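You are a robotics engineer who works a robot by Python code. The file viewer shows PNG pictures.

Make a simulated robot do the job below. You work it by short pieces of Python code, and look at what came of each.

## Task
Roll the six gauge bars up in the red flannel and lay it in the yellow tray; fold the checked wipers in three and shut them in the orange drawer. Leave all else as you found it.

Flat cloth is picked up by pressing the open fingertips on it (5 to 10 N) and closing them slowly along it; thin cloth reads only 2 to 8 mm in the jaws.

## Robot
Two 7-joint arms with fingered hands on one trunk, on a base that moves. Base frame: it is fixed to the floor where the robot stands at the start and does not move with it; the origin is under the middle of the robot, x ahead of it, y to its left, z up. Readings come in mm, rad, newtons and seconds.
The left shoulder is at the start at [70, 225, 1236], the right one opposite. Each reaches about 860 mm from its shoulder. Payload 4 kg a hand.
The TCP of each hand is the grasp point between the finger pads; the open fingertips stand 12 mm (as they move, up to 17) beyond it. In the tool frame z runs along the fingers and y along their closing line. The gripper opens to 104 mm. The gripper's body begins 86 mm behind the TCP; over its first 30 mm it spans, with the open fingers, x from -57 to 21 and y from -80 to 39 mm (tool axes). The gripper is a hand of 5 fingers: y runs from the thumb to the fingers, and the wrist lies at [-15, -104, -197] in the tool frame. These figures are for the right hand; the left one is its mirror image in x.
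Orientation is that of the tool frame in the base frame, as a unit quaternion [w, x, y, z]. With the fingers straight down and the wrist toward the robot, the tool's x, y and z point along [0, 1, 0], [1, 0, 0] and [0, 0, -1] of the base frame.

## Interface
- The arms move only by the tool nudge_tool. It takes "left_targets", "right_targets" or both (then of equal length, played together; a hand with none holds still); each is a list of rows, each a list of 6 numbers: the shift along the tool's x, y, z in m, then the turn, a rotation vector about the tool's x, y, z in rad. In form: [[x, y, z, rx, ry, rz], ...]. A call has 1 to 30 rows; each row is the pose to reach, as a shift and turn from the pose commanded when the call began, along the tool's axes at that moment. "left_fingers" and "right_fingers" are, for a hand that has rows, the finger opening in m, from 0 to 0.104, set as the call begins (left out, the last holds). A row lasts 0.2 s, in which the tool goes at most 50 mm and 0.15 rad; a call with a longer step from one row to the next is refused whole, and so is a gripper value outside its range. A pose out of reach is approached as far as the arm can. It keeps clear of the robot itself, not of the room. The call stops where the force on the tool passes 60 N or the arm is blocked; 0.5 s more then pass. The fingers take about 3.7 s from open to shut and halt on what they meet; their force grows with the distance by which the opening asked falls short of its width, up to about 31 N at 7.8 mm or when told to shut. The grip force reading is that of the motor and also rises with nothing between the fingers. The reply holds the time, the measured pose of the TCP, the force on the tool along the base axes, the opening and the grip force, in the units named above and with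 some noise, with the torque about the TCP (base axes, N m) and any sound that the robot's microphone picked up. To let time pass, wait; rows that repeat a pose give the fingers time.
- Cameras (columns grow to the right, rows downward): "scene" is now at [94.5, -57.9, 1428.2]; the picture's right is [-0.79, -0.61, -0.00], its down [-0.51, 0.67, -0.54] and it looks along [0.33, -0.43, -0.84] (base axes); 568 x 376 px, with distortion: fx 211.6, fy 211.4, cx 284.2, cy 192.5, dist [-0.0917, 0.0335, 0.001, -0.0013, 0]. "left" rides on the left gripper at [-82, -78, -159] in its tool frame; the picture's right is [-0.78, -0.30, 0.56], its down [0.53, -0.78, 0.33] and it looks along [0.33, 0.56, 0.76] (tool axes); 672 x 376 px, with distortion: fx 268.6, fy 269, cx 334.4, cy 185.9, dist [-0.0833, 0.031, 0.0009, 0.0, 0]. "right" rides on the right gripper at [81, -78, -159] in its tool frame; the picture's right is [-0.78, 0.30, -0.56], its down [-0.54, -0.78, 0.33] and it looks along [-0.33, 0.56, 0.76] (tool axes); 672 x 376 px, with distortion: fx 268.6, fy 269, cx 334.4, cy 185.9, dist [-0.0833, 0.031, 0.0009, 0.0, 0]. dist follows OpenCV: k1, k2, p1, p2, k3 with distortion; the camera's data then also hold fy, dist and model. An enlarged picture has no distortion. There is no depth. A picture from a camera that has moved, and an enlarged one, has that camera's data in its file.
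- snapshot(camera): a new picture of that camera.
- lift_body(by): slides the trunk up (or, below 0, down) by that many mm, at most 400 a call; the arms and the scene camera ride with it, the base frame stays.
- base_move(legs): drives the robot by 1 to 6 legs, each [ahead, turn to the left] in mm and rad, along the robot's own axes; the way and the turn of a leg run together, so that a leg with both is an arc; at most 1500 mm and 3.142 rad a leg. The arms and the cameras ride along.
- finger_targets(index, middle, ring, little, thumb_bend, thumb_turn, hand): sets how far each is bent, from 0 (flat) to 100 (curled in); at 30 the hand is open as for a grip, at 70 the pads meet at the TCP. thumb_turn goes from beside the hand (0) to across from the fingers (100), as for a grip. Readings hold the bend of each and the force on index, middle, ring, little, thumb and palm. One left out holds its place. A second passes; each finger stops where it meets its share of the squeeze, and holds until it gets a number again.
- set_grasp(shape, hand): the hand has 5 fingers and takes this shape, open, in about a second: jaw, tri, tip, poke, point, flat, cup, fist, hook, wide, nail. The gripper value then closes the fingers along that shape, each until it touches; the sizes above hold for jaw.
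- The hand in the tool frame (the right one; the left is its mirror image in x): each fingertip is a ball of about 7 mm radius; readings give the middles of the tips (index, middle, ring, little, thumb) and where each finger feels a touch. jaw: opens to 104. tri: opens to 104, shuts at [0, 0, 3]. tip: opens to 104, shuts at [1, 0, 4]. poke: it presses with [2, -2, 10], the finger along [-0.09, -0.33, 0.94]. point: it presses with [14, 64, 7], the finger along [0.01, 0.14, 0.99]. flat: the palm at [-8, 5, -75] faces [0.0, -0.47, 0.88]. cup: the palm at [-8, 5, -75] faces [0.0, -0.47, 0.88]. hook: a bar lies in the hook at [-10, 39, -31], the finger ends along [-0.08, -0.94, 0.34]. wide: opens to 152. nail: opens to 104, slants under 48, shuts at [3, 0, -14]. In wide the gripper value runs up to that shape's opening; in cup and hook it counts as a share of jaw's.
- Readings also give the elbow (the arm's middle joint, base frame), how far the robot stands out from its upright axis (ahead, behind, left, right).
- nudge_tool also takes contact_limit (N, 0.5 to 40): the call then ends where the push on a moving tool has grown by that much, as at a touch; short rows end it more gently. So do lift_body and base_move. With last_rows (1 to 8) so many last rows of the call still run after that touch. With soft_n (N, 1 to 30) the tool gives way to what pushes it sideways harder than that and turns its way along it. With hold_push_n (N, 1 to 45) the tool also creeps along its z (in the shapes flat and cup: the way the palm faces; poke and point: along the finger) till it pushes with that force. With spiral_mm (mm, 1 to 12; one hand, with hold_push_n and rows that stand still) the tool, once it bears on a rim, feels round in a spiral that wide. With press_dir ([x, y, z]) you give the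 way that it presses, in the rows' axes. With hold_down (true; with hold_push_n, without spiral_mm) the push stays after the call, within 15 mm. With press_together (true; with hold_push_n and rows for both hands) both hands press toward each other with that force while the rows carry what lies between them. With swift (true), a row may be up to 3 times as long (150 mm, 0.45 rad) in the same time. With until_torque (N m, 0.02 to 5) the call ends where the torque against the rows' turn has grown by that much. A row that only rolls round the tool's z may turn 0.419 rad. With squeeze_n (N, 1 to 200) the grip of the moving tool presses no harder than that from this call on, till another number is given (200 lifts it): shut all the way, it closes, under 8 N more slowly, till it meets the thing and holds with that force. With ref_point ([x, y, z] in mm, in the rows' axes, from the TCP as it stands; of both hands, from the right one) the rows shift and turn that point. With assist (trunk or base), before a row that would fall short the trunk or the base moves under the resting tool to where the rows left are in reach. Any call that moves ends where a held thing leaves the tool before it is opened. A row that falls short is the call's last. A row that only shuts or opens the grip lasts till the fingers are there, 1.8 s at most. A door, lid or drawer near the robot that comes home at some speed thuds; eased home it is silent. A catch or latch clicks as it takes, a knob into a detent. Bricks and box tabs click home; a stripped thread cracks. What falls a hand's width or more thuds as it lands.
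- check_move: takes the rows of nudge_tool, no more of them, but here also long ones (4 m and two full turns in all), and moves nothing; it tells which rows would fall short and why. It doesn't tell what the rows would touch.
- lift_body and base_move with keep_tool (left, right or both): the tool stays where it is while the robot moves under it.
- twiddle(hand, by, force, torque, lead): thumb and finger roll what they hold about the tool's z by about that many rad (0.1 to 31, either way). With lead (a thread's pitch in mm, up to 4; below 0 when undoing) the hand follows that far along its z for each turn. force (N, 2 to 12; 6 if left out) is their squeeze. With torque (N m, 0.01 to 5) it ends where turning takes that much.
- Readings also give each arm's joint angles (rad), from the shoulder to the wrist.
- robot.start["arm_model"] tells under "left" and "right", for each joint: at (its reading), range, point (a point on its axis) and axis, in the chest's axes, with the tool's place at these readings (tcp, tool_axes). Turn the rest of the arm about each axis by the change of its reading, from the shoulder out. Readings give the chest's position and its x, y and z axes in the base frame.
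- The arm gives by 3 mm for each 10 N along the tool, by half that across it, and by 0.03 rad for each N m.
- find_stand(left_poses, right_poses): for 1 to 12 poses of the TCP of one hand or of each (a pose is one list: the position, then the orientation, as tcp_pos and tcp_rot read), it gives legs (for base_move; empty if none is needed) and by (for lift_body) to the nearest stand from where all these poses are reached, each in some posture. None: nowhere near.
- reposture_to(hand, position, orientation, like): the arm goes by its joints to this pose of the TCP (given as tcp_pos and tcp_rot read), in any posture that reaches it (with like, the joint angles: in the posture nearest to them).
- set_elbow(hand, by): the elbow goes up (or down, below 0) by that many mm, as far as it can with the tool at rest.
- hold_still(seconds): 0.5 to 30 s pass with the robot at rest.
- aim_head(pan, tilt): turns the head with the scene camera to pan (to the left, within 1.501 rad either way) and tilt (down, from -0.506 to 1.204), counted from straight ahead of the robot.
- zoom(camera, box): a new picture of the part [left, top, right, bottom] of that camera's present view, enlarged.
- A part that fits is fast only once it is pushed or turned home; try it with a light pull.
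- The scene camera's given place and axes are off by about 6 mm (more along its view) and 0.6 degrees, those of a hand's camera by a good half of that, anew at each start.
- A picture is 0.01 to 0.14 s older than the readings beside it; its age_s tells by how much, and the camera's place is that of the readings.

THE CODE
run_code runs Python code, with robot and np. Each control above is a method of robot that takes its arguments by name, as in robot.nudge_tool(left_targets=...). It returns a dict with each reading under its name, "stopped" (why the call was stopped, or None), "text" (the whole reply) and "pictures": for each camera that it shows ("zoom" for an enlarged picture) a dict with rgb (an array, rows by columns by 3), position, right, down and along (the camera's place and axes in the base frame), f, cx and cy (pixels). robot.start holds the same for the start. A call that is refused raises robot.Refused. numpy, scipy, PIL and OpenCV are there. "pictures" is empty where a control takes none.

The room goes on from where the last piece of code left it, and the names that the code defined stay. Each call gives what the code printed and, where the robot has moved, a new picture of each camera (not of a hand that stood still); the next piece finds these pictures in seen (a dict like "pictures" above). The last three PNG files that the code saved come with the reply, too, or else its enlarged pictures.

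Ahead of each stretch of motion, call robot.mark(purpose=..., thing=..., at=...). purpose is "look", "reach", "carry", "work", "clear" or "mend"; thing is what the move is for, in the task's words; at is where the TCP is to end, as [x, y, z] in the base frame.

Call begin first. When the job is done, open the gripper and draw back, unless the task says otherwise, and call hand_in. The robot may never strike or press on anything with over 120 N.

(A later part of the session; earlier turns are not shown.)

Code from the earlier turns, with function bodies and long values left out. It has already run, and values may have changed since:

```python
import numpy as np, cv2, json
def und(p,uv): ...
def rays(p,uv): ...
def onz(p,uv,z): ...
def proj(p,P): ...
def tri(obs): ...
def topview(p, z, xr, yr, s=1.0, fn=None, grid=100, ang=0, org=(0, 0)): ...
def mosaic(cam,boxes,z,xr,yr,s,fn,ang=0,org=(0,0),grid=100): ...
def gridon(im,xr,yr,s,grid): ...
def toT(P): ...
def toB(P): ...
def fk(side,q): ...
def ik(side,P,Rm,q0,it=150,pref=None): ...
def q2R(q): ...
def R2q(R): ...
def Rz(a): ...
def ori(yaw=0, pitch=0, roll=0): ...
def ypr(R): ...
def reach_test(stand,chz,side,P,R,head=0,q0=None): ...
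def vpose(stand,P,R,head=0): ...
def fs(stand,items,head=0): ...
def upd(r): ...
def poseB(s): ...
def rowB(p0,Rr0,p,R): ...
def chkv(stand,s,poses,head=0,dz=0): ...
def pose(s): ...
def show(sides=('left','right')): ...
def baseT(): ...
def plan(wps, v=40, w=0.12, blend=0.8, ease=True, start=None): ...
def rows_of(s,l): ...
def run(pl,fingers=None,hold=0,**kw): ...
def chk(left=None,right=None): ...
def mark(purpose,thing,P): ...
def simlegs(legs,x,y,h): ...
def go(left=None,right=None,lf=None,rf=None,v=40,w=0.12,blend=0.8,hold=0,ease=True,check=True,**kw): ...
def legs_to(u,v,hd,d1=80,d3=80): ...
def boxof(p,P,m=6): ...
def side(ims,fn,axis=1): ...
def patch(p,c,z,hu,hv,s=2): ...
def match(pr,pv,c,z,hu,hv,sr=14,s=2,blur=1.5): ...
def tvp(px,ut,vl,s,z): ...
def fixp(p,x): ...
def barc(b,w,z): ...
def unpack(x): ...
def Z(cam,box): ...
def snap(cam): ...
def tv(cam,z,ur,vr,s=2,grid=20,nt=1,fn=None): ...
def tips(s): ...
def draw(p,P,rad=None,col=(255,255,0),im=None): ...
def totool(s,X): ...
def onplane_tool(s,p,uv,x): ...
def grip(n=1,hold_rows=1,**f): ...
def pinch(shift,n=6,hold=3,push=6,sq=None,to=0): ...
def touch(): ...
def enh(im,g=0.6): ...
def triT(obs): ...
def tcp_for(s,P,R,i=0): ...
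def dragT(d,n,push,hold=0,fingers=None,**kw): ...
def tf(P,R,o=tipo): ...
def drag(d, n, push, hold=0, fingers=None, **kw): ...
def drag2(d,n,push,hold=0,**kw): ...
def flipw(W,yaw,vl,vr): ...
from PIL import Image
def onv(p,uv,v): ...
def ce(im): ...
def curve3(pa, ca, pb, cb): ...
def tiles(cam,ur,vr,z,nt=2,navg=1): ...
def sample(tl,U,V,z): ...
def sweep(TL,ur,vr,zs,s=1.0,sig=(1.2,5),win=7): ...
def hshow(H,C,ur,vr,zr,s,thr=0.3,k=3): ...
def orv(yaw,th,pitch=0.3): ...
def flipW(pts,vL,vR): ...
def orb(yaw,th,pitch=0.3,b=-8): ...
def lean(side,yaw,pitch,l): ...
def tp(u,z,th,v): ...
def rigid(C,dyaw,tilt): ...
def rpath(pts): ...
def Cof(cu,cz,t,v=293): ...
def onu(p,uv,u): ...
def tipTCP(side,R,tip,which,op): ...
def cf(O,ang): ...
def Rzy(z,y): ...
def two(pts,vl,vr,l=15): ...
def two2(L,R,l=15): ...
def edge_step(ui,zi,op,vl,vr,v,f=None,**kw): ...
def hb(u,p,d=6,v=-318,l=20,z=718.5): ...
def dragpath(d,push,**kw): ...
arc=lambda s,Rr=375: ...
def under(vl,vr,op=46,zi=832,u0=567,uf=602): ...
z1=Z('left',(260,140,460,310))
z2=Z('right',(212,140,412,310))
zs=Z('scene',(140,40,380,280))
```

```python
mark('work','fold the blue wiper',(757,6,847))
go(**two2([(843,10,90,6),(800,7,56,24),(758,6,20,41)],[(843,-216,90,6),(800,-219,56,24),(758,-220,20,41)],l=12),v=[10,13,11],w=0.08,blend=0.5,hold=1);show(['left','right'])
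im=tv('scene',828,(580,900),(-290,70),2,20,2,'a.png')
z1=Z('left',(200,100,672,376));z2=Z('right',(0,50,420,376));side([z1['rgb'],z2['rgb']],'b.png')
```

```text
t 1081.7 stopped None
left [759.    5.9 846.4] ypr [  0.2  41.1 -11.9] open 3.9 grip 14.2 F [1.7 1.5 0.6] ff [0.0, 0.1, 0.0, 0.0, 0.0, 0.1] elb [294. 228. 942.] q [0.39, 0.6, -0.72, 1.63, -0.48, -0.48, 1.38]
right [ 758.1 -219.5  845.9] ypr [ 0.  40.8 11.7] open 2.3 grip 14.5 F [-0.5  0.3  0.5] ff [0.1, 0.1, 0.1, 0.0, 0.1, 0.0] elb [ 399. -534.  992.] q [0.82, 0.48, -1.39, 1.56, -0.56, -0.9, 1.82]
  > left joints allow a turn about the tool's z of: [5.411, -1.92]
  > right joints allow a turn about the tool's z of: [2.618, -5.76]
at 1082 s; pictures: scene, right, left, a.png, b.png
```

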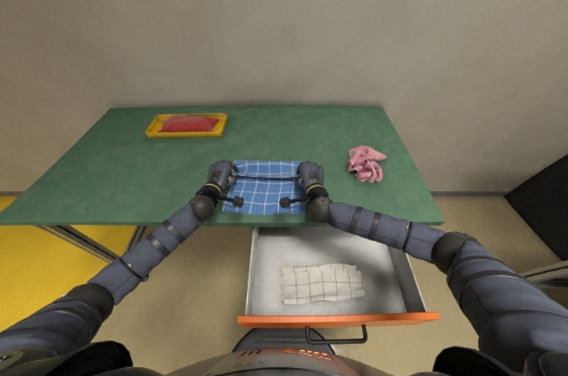

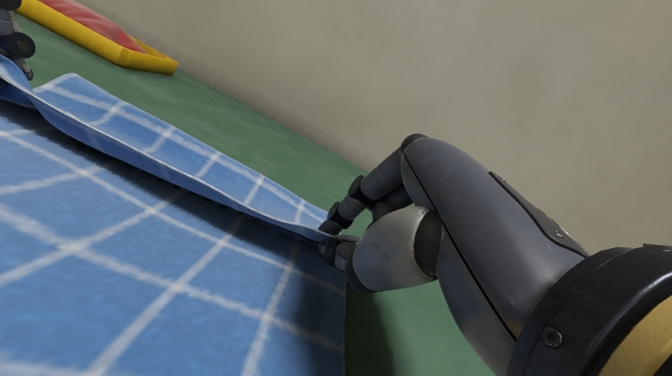

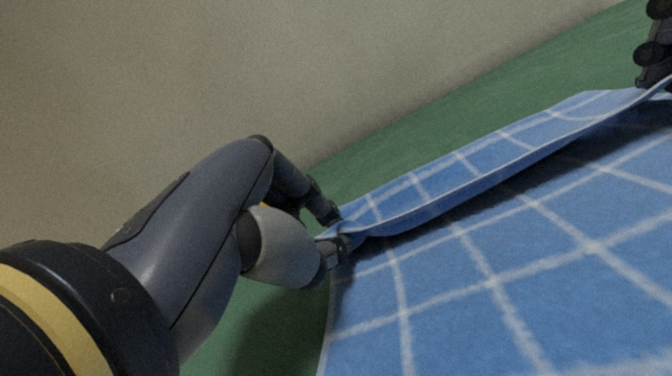

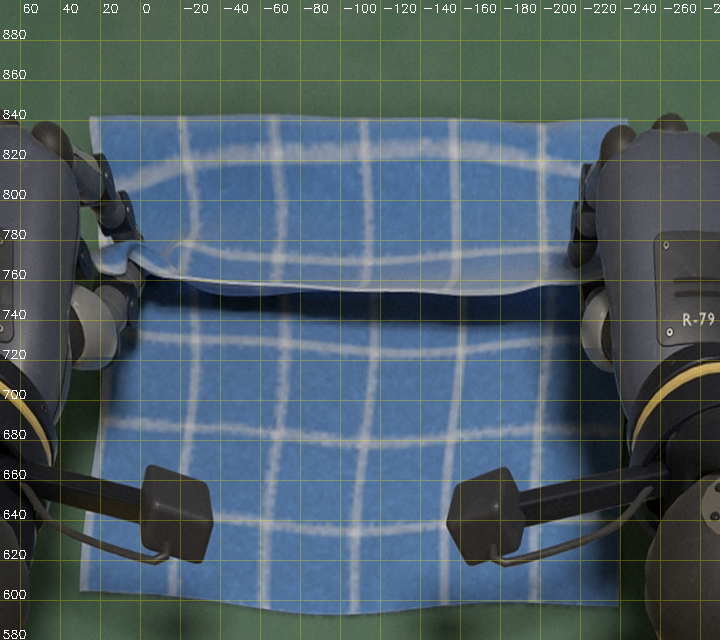

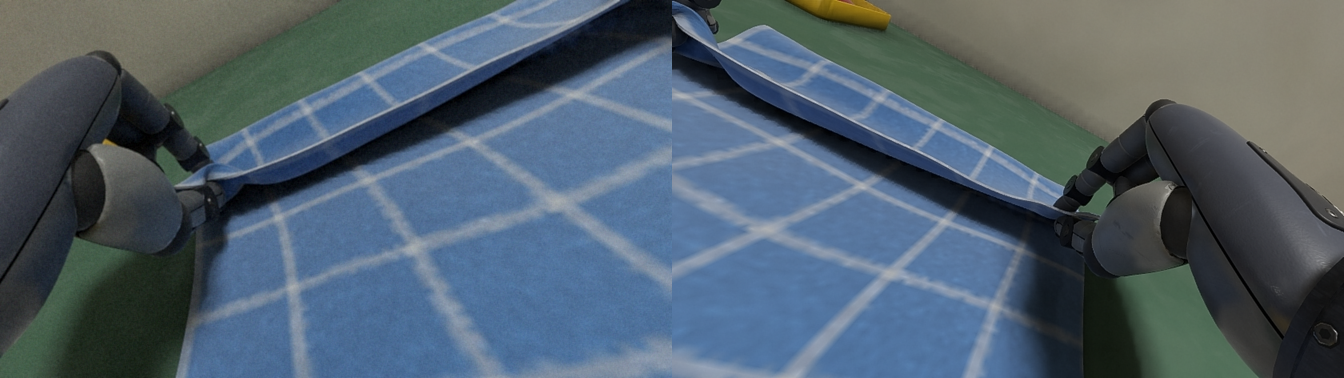

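```python
mark('clear','blue wiper',(700,50,870))
grip(n=3,left=16,right=18,squeeze_n=200)
GL=lean('left',0,-3,5);GR=lean('right',0,-3,5)
iL=(627,11);iR=(624,-218)
a=two2([(751,50,22,38),(690,48,50,14)],[(751,-266,22,38),(690,-262,50,14)],l=10)
a['left']+=[(tipTCP('left',GL,(*iL,850),'index',30),GL),(tipTCP('left',GL,(*iL,830),'index',30),GL)]
a['right']+=[(tipTCP('right',GR,(*iR,850),'index',30),GR),(tipTCP('right',GR,(*iR,830),'index',30),GR)]
go(left=a['left'][:1],right=a['right'][:1],v=10)
mark('reach','blue wiper, near corners',a['left'][-1][0])
go(left=a['left'][1:],right=a['right'][1:],lf=30,rf=30,v=[20,18,7],hold=1);show(['left','right'])
im=tv('scene',826,(560,900),(-290,70),2,20,2,'a.png')
ims=[tv('left',822,(550,670),(-60,80),4,10,2),tv('right',822,(550,670),(-280,-140),4,10,2)];side(ims,'b.png')
```

```text
t 1088.1 stopped None
left [605.   10.9 835.1] ypr [-0.1 -3.3 -5.1] open 28.9 grip 0.0 F [1.8 1.2 1.1] ff [0.0, 0.0, 0.0, 0.0, 0.0, 0.0] elb [ 330.  294. 1033.] q [0.72, 0.88, -1.06, 2.03, 0.56, -1.24, 1.1]
right [ 602.  -218.5  834.1] ypr [ 0.1 -2.9  5. ] open 30.4 grip 0.0 F [-0.5 -0.   0.3] ff [0.1, 0.0, 0.1, 0.0, 0.0, 0.0] elb [ 427. -551. 1044.] q [1.02, 0.54, -1.45, 1.93, 0.49, -1.39, 1.45]
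  > left joints allow a turn about the tool's z of: [3.84, -1.92]
  > right joints allow a turn about the tool's z of: [1.745, -4.014]
at 1088 s; pictures: scene, right, left, a.png, b.png
```

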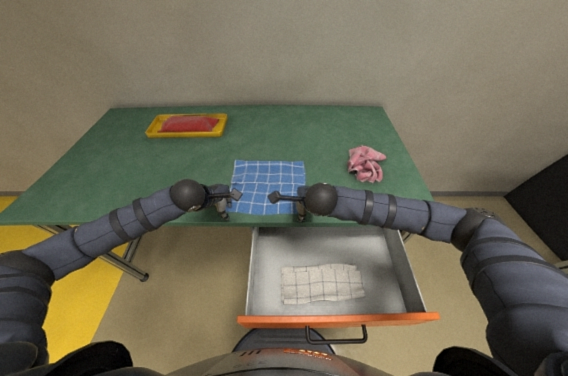

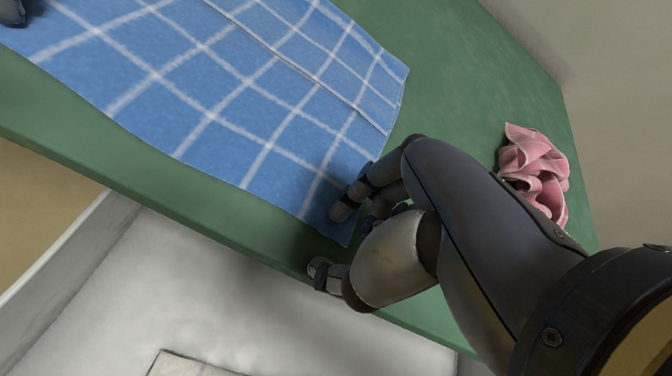

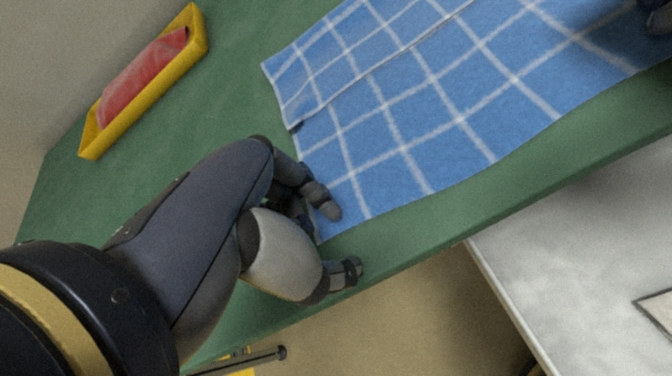

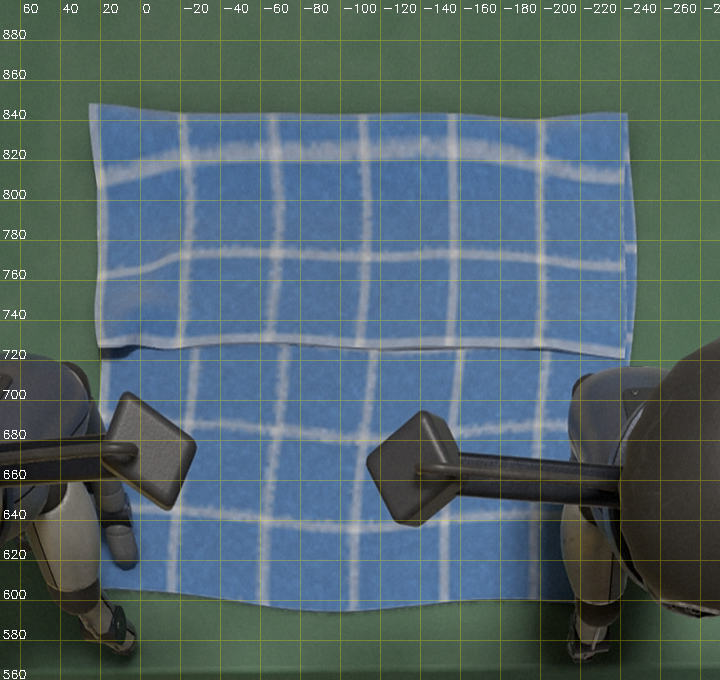

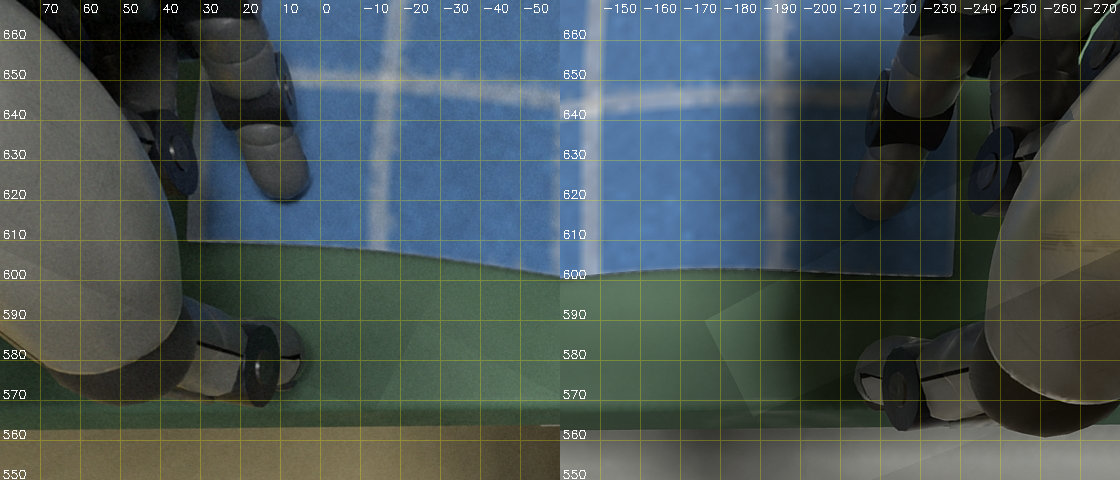

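```python
mark('work','blue wiper, hem over the edge',(545,11,834))
drag2({'left':(0,0,0),'right':(0,0,0)},1,4,hold=3)
drag2({'left':(-63,0,0),'right':(-57,0,0)},10,4,hold=0);print(tips('left')[[0,4]],tips('right')[[0,4]])
under(11,-217);show(['left','right']);print(tips('left')[[0,4]],tips('right')[[0,4]])
z1=Z('left',(260,140,460,330));z2=Z('right',(212,140,412,330));side([z1['rgb'],z2['rgb']],'b.png')
```

```text
[[562.89   9.57 826.77]
 [517.56   9.94 831.08]] [[ 565.37 -218.02  824.18]
 [ 521.62 -217.89  828.43]]
t 1095.2 stopped None
left [576.3  11.7 817.6] ypr [-0.  36.2 -4.9] open 44.1 grip 0.0 F [2.  1.6 0.9] ff [0.0, 0.0, 0.0, 0.0, 0.0, 0.1] elb [232. 306. 993.] q [0.24, 0.94, -1.11, 2.13, -0.75, -1.0, 1.7]
right [ 575.3 -217.4  817.1] ypr [-0.2 35.6  4.9] open 46.4 grip 0.0 F [-1.4  0.4 -0.6] ff [0.1, 0.0, 0.1, 0.0, 0.0, 0.1] elb [ 384. -551.  988.] q [0.8, 0.54, -1.77, 2.02, -0.58, -1.51, 1.82]
  > left joints allow a turn about the tool's z of: [1.92, -2.269]
  > right joints allow a turn about the tool's z of: [1.745, -2.094]
[[602.88  12.31 832.41]
 [552.75  10.87 796.59]] [[ 601.72 -217.27  831.74]
 [ 551.54 -217.1   796.87]]
at 1095 s; pictures: scene, right, left, b.png
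```

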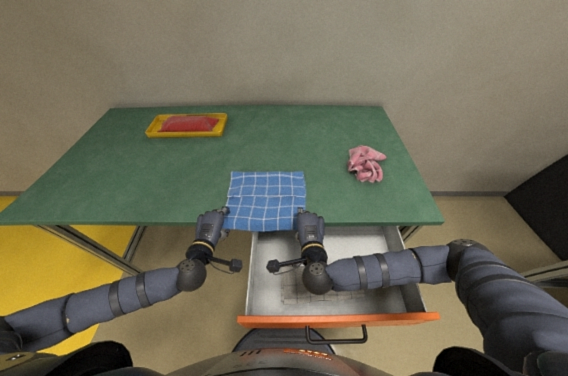

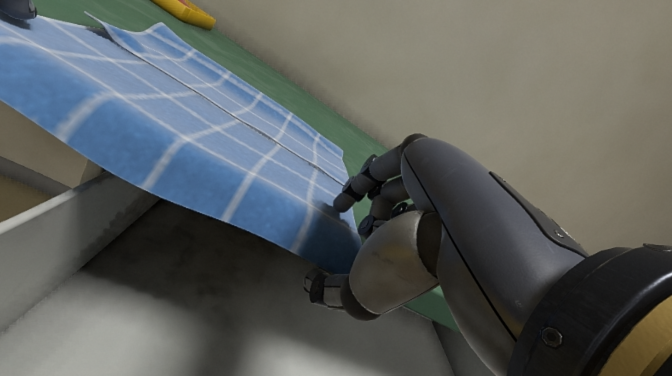

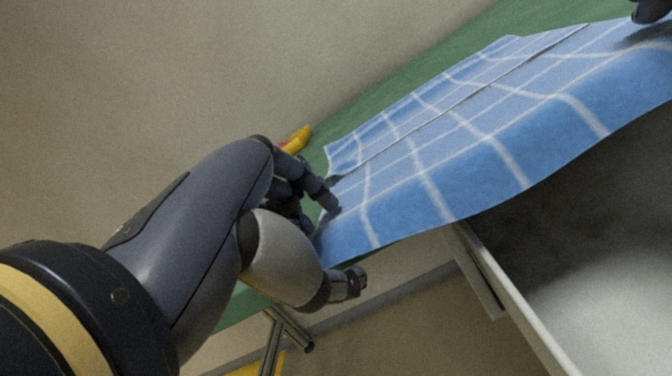

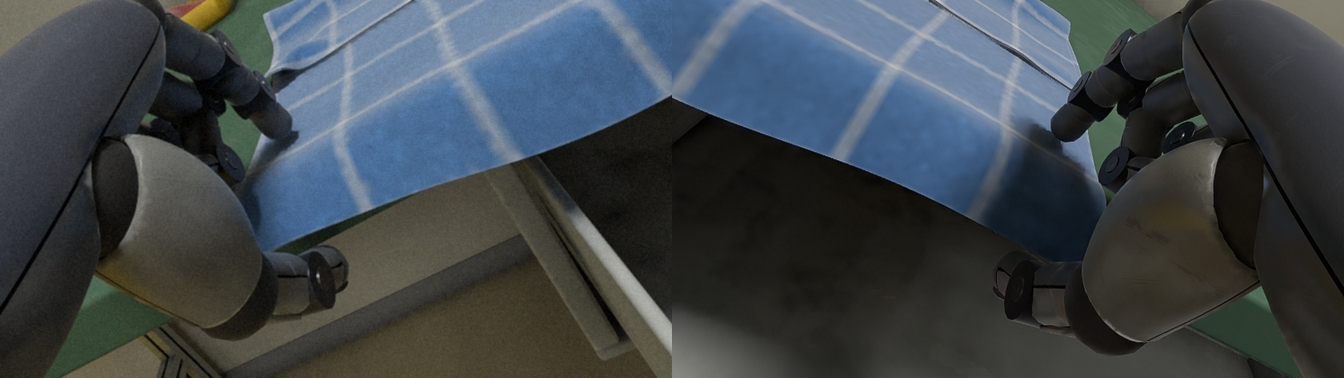

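```python
GL=lean('left',0,36,5);GR=lean('right',0,36,5)
def edge_close(vl,vr,op=46,zi=832,sq=14,uf=602):
    edge_step(uf,zi+16,op,vl,vr,6)
    return edge_step(564,zi+2,0,vl,vr,3.0,hold=4,squeeze_n=sq)
edge_close(11,-217)
print(tips('left')[[0,4]],tips('right')[[0,4]]);show(['left','right'])
z1=Z('left',(260,140,460,310));z2=Z('right',(212,140,412,310));side([z1['rgb'],z2['rgb']],'b.png')
im=tv('scene',824,(520,840),(-290,70),2,20,2,'a.png')
```

```text
[[560.23   8.54 830.54]
 [550.95  11.56 822.23]] [[ 563.68 -215.52  831.68]
 [ 550.78 -217.12  823.58]]
t 1098.9 stopped None
left [555.3  11.  832.4] ypr [-0.1 36.  -4.9] open 0.0 grip 13.7 F [2.2 0.1 1.8] ff [0.1, 0.0, 0.1, 0.1, 0.0, 0.0] elb [ 223.  314. 1001.] q [0.2, 0.97, -1.11, 2.21, -0.76, -1.05, 1.69]
right [ 555.4 -217.6  832.5] ypr [ 0.  36.1  5. ] open 0.0 grip 2.5 F [-1.1  0.6 -0.4] ff [0.0, 0.0, 0.0, 0.1, 0.0, 0.0] elb [ 381. -554.  988.] q [0.79, 0.55, -1.78, 2.09, -0.6, -1.58, 1.8]
  > left joints allow a turn about the tool's z of: [1.745, -2.094]
  > right joints allow a turn about the tool's z of: [1.571, -2.094]
at 1100 s; pictures: scene, right, left, b.png, a.png
```

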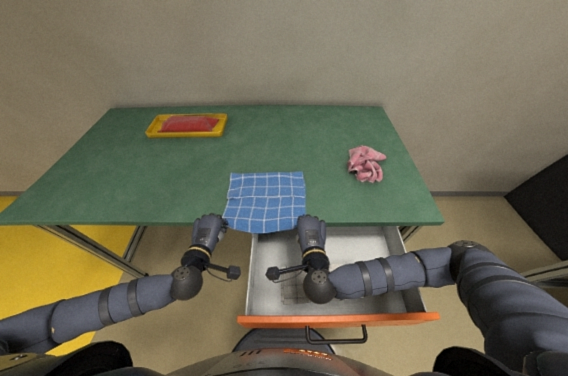

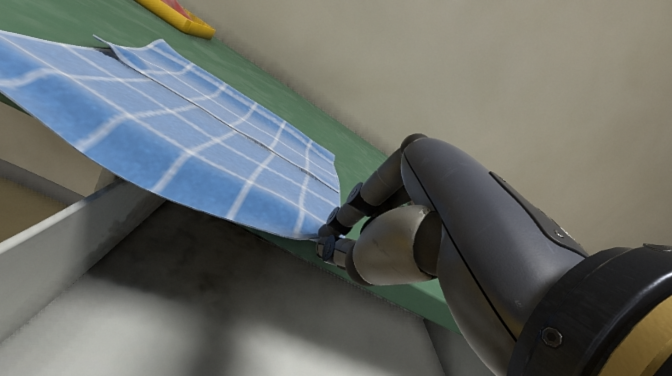

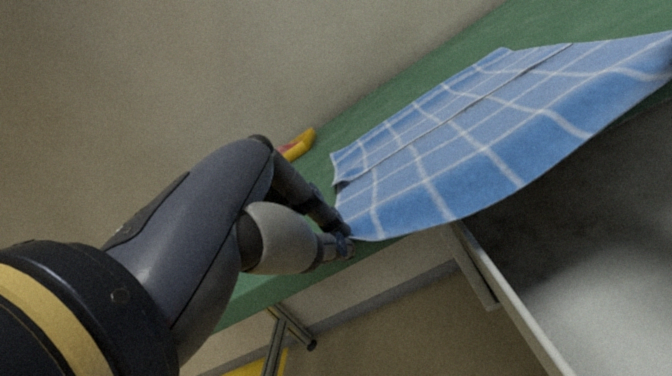

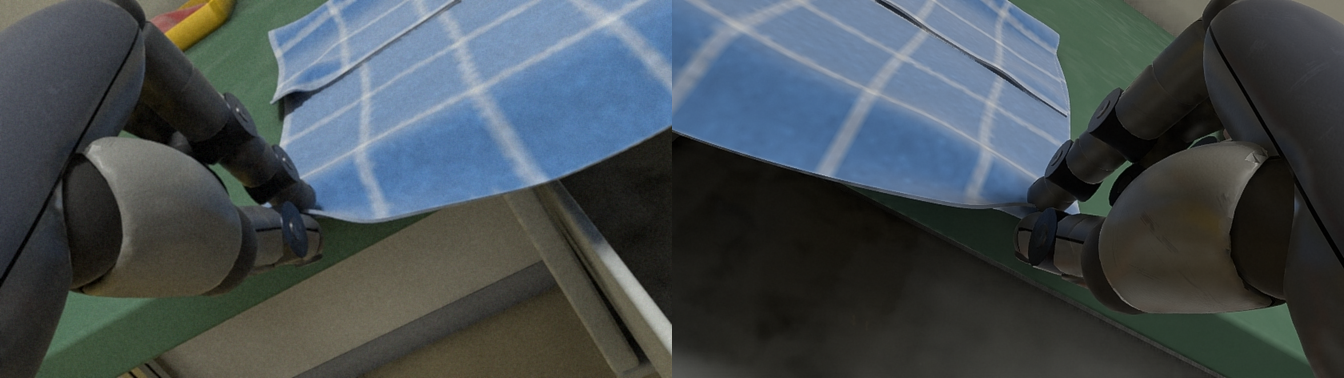

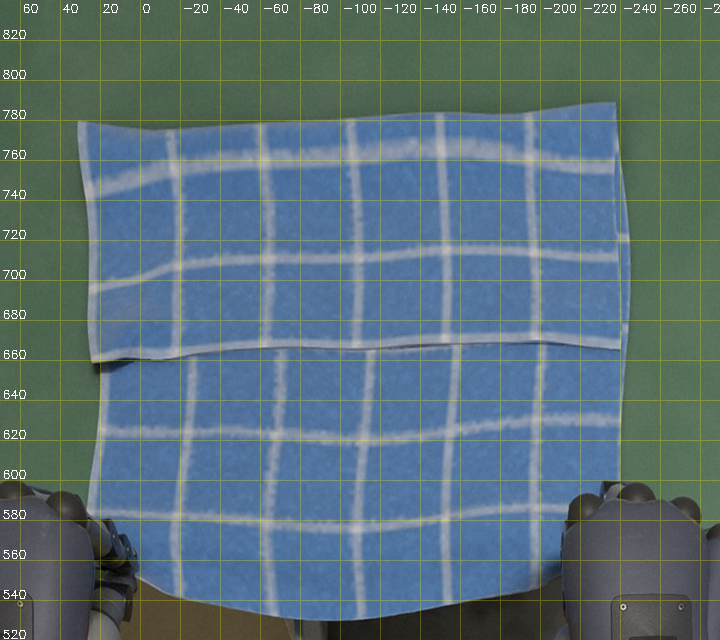

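```python
mark('mend','blue wiper, near corners',(556,11,832))
edge_step(575,840,20,11,-217,3,f=46)
edge_step(602,833,46,11,-217,4,hold=1)
z1=Z('left',(260,140,460,330));z2=Z('right',(212,140,412,330));side([z1['rgb'],z2['rgb']],'a.png')
def edge_close(vl,vr,dz=0,sq=14):
    edge_step(586,833+dz,24,vl,vr,2.6,hold=1);print(tips('left')[[0,4]].tolist(),tips('right')[[0,4]].tolist())
    edge_step(574,834+dz,11,vl,vr,3,hold=1)
    return edge_step(565,834+dz,0,vl,vr,3,hold=4,squeeze_n=sq)
edge_close(11,-217)
print(tips('left')[[0,4]],tips('right')[[0,4]]);show(['left','right'])
z1=Z('left',(260,140,460,310));z2=Z('right',(212,140,412,310));side([z1['rgb'],z2['rgb']],'b.png')
im=tv('scene',824,(520,840),(-290,70),2,20,2,'c.png')
```

```text
[[580.3495942224711, 10.445222016757185, 829.8169895809178], [558.0152252229293, 11.050077304720324, 814.2831519522786]] [[586.6477945981978, -216.65824814799907, 832.2155183860879], [554.8113826632591, -216.40120053504992, 810.018293297497]]
[[561.91   9.02 831.8 ]
 [552.6   12.09 825.04]] [[ 561.59 -215.26  832.75]
 [ 554.4  -222.45  829.92]]
t 1107.0 stopped None
left [556.8  11.3 832. ] ypr [ 0.2 35.7 -4.8] open 0.0 grip 2.8 F [2.7 1.7 0.4] ff [0.0, 0.0, 0.1, 0.0, 0.1, 0.1] elb [ 225.  314. 1001.] q [0.21, 0.97, -1.12, 2.22, -0.74, -1.06, 1.68]
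right [ 556.1 -217.5  832.3] ypr [ 0.  35.7  4.8] open 4.3 grip 13.8 F [-1.6 -0.6  0.7] ff [0.0, 0.1, 0.0, 0.0, 0.1, 0.0] elb [ 382. -553.  988.] q [0.79, 0.55, -1.78, 2.1, -0.59, -1.58, 1.79]
  > left joints allow a turn about the tool's z of: [1.745, -2.094]
  > right joints allow a turn about the tool's z of: [1.571, -2.094]
at 1108 s; pictures: scene, right, a.png, b.png, c.png
```

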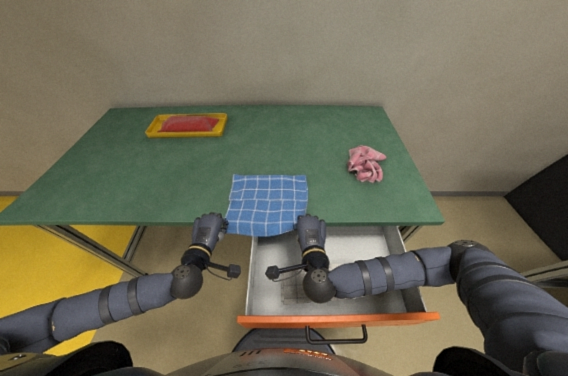

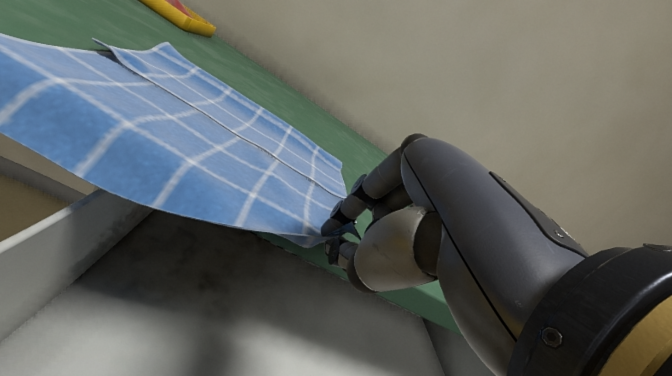

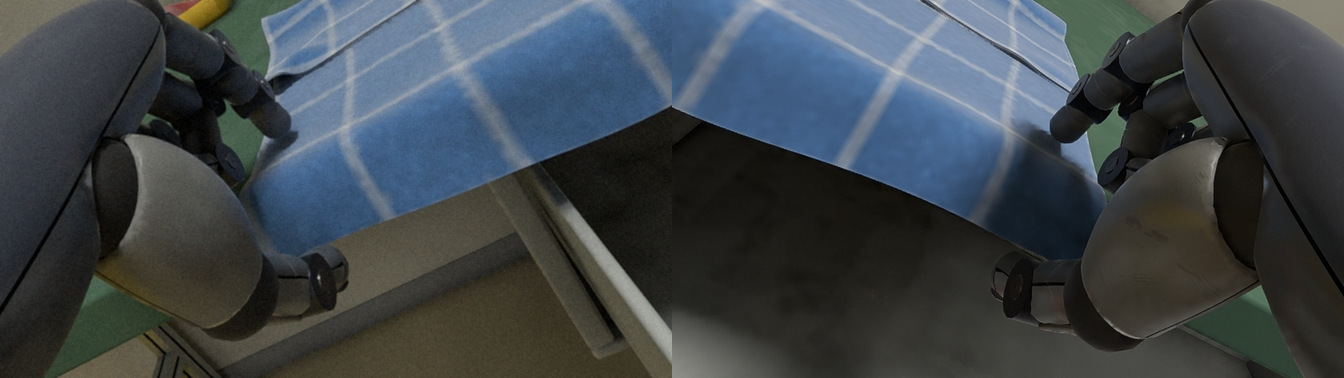

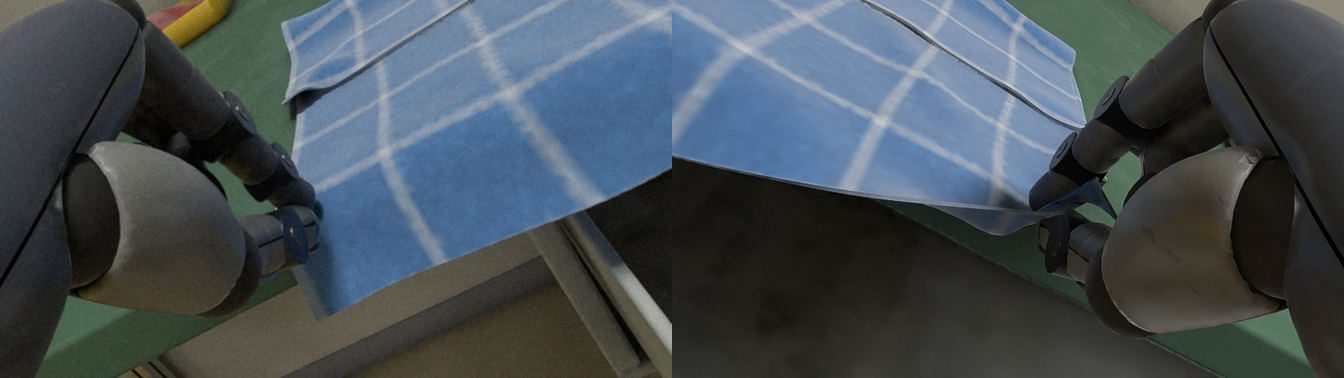

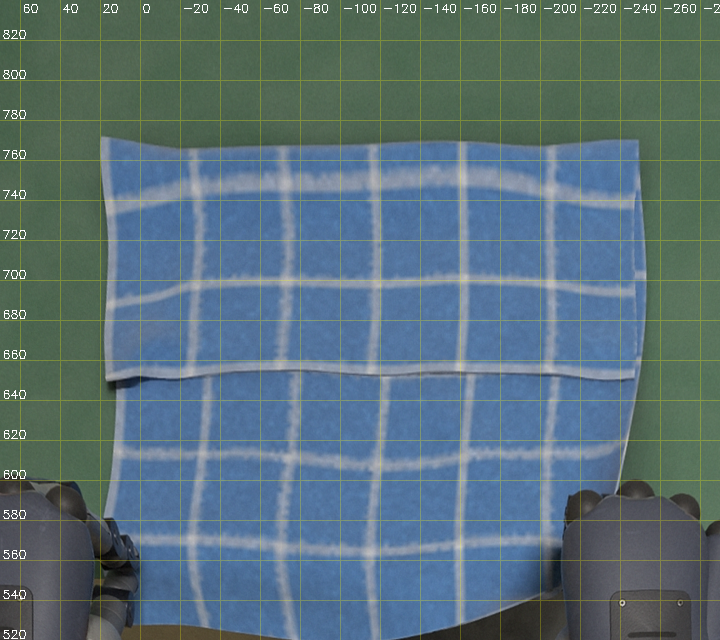

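```python
zs=Z('scene',(205,205,275,250));Image.fromarray(zs['rgb']).resize((1136,754),Image.LANCZOS).save('a.png')
zr=Z('right',(0,60,120,220));Image.fromarray(zr['rgb']).save('b.png')
```

```text
at 1108 s; pictures: a.png, b.png
```

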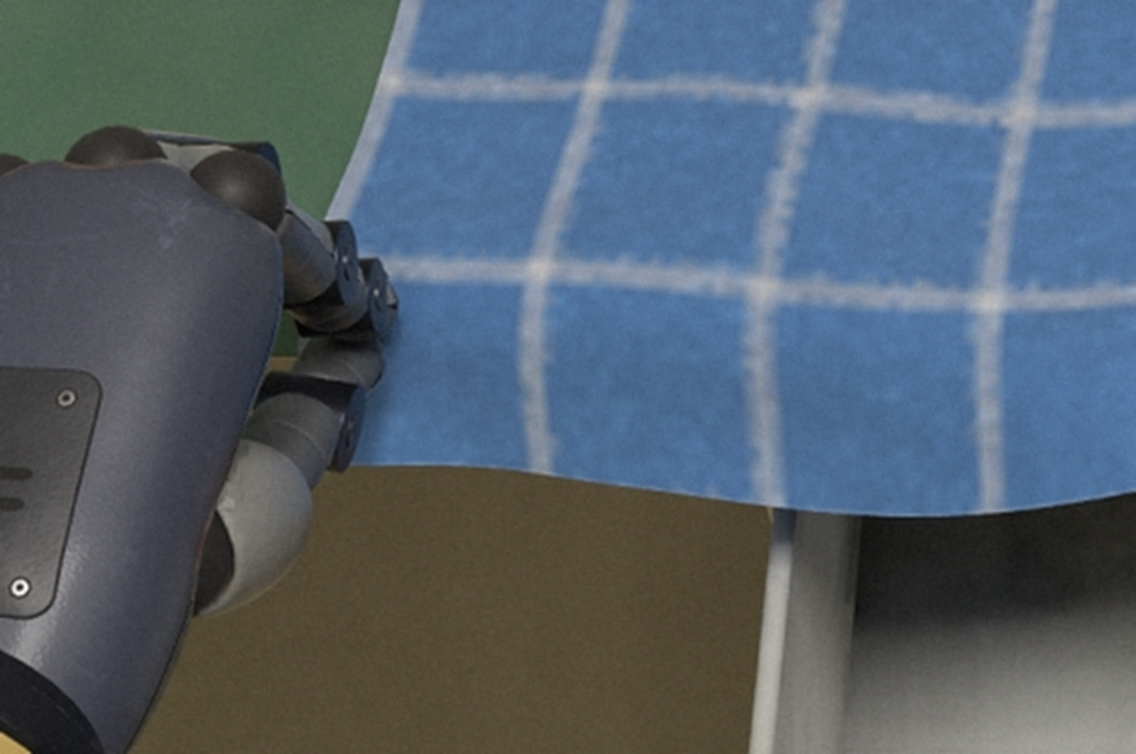

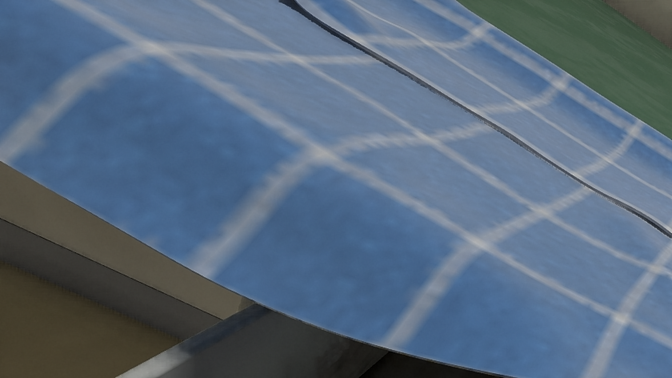

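```python
print(triT([(zs,np.array((541,472))/2),(z1,(439,262))]),triT([(zs,np.array((770,505))/2),(z1,(590,203))]),triT([(zs,np.array((541,270))/2),(z1,(385,158))]))
for z in (785,790,795,800): print(toT(onz(z1,np.array([(320,320)]),z)[0]).round(1))
```

```text
(array([540.6, -26. , 796.3]), array([0.2, 0.2])) (array([532.6, -72.3, 798.9]), array([0.3, 0.3])) (array([572.7, -25.1, 819.7]), array([0.1, 0.1]))
[553.9  25.3 785. ]
[548.   22.2 790. ]
[542.1  19.1 795. ]
[536.2  16.  800. ]
at 1108 s; pictures: none, as the robot has not moved
```

```python
def es1(s,ui,zi,op,vv,v,f=None,**kw):
    R_=lean(s,0,36,5);f=op if f is None else f
    return go(**{s:[(tipTCP(s,R_,(ui,vv,zi),'index',op),R_)],s[0]+'f':f},v=v,ease=False,**kw)
es1('left',580,840,72,1,1.6,hold=3)
es1('left',623,832,72,1,8)
es1('left',602,833,46,1,2.4,hold=1)
a=Z('left',(260,140,460,330))['rgb'];print(tips('left')[[0,4]])
es1('left',586,833,24,1,2.6,hold=1)
b=Z('left',(260,140,460,330))['rgb'];side([a,b],'a.png');print(tips('left')[[0,4]])
```

```text
[[591.79   0.7  827.59]
 [560.13   0.49 806.17]]
[[578.98  -0.03 828.16]
 [558.28   1.56 811.9 ]]
at 1116 s; pictures: scene, left, a.png
```

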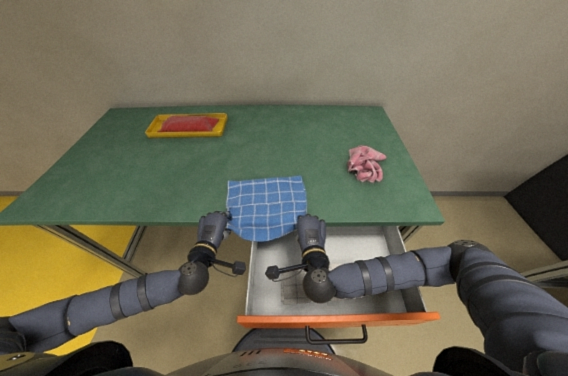

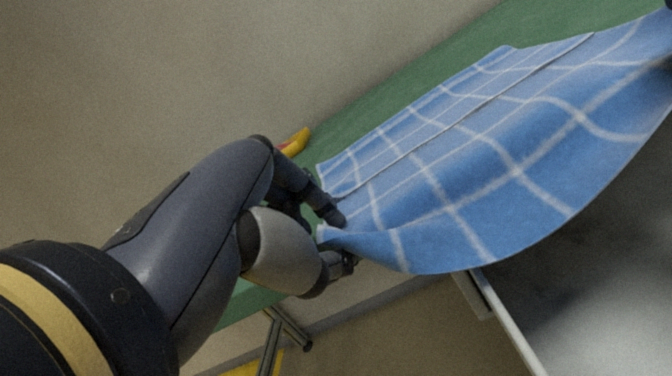

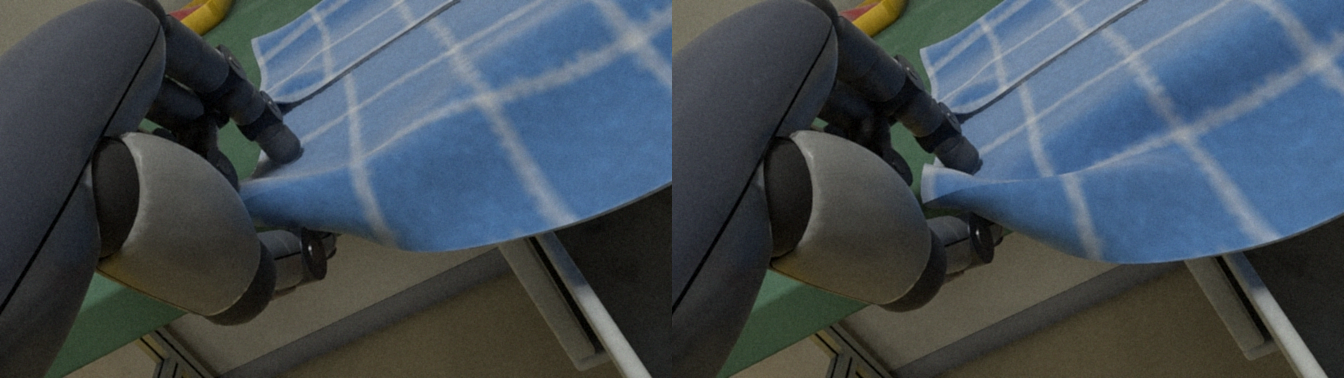

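```python
p0,R_=pose('left')
go(left=[(p0+[-3,0,10],R_),(p0+[-20,0,16],R_)],v=4,hold=1);print(tips('left')[[0,4]]);show(['left'])
b=Z('left',(260,140,460,330))['rgb'];c=Z('right',(0,0,200,200))['rgb'];side([b,c],'a.png')
```

```text
[[582.49   1.02 840.03]
 [550.21   0.83 818.12]]
t 1117.3 stopped stopped in row 4 (left hand): the held thing left the tool; the commanded pose is now the measured one
left [565.4   1.5 832.6] ypr [ 0.4 36.1 -5.2] open 20.3 grip 0.1 F [ 0.9  3.4 -0.4] ff [0.0, 0.0, 0.0, 0.1, 0.0, 0.0] elb [232. 306. 992.] q [0.23, 0.93, -1.11, 2.19, -0.73, -1.06, 1.66]
  > left joints allow a turn about the tool's z of: [1.745, -2.094]
  > stopped in row 4 (left hand): the held thing left the tool; the commanded pose is now the measured one
at 1118 s; pictures: scene, left, a.png
```

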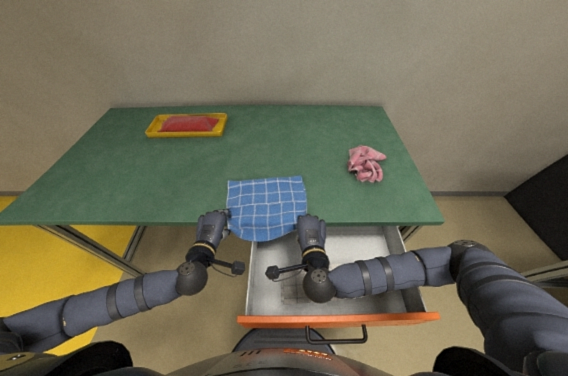

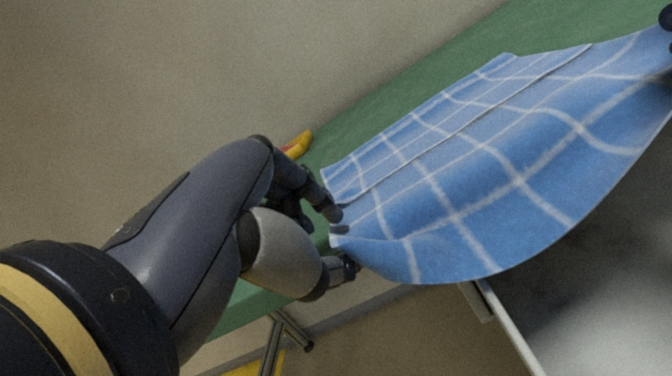

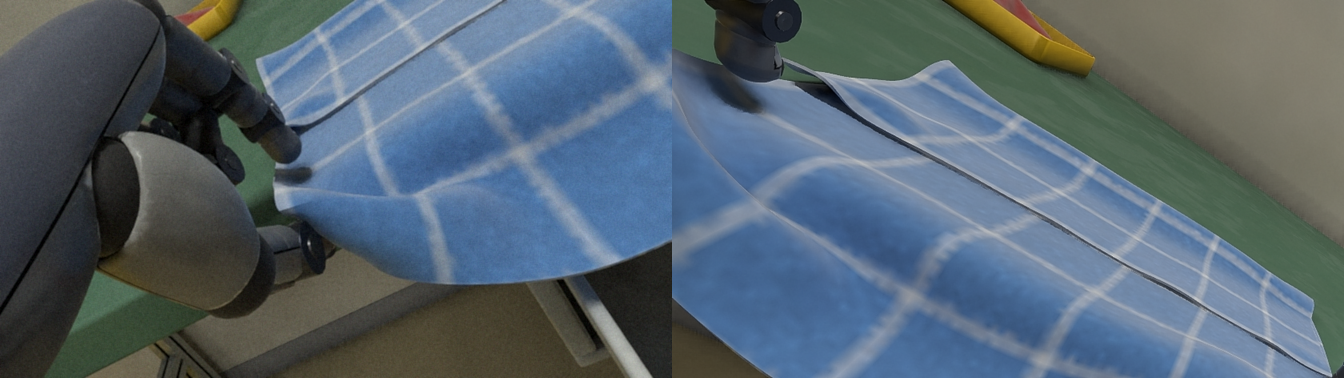

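```python
GL=lean('left',0,-3,5)
go(left=[((535,14,828),lean('left',0,32,5)),((535,20,870),lean('left',0,12,5)),(tipTCP('left',GL,(605,0,862),'index',40),GL)],lf=40,v=[8,14,14],hold=1)
im=tv('scene',824,(500,820),(-290,70),2,20,2,'a.png')
b=Z('left',(260,140,460,330))['rgb'];c=Z('right',(0,0,200,200))['rgb'];side([b,c],'b.png')
```

```text
at 1121 s; pictures: scene, left, a.png, b.png
```

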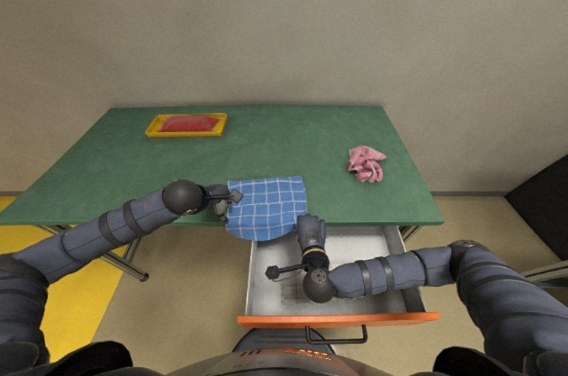

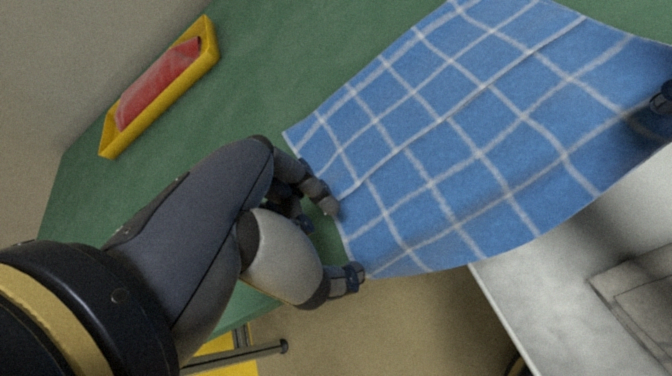

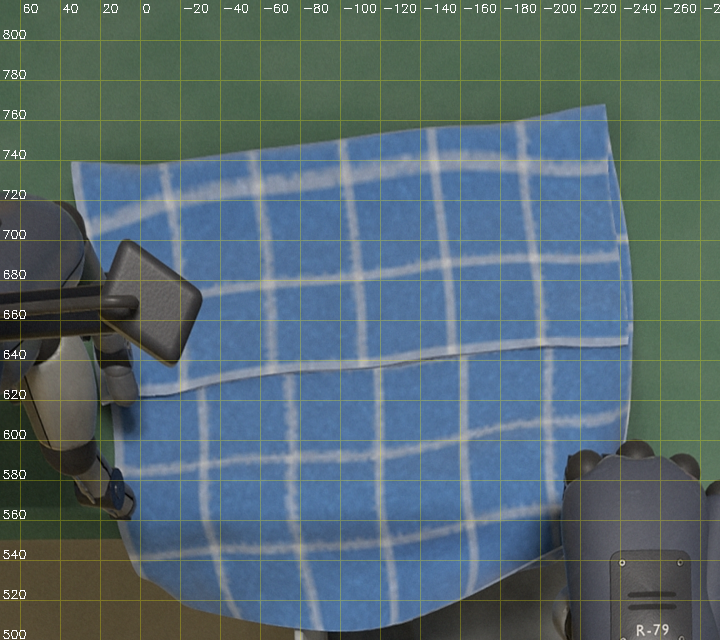

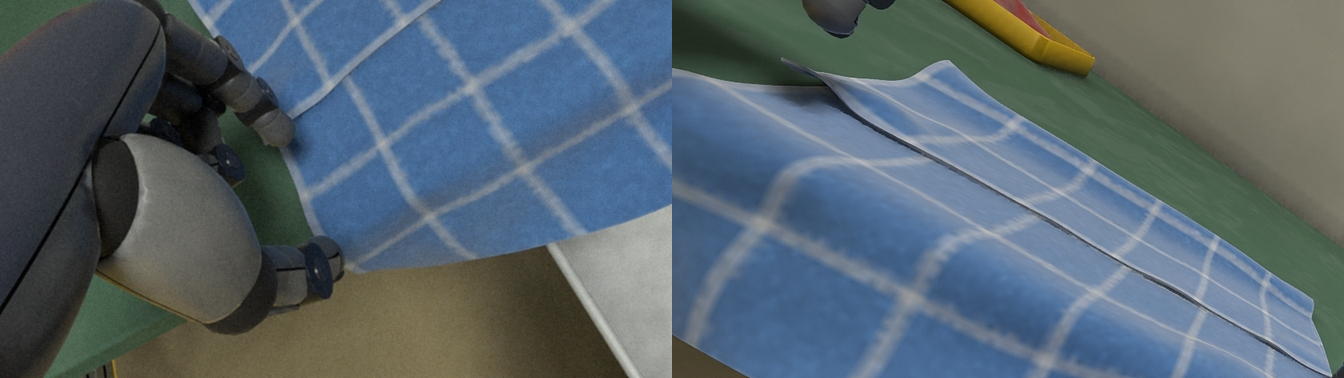

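```python
GL=lean('left',0,-6,5)
go(left=[(tipTCP('left',GL,(598,-12,845),'index',40),GL),(tipTCP('left',GL,(598,-12,830),'index',40),GL)],right=[((557,-217.5,838),lean('right',0,36,5)),((560,-217.5,843),lean('right',0,36,5))],v=[10,6])
drag2({'left':(0,0,0)},1,4,hold=3)
drag2({'left':(28,-2,0)},5,4)
go(right=[((582,-219,843),lean('right',0,34,5))],v=6)
drag2({'left':(30,-2,0)},5,4);show(['left','right'])
im=tv('scene',824,(500,820),(-290,70),2,20,2,'a.png')
im=tv('left',822,(520,660),(-80,60),4,10,2,'b.png')
```

```text
t 1128.4 stopped None
left [629.  -16.3 835.9] ypr [-0.  -5.9 -5.1] open 37.1 grip 0.0 F [-0.4  1.2  5.7] ff [0.0, 0.0, 0.0, 0.0, 0.0, 0.1] elb [ 356.  261. 1015.] q [0.75, 0.74, -1.02, 1.91, 0.6, -1.32, 1.03]
right [ 582.  -219.6  842.8] ypr [-0.2 34.3  5.2] open 4.3 grip 14.1 F [-0.9 -0.  -0.2] ff [0.1, 0.0, 0.0, 0.0, 0.0, 0.0] elb [ 389. -558.  998.] q [0.83, 0.56, -1.72, 2.08, -0.5, -1.51, 1.76]
  > left joints allow a turn about the tool's z of: [3.665, -2.094]
at 1128 s; pictures: scene, right, left, a.png, b.png
```

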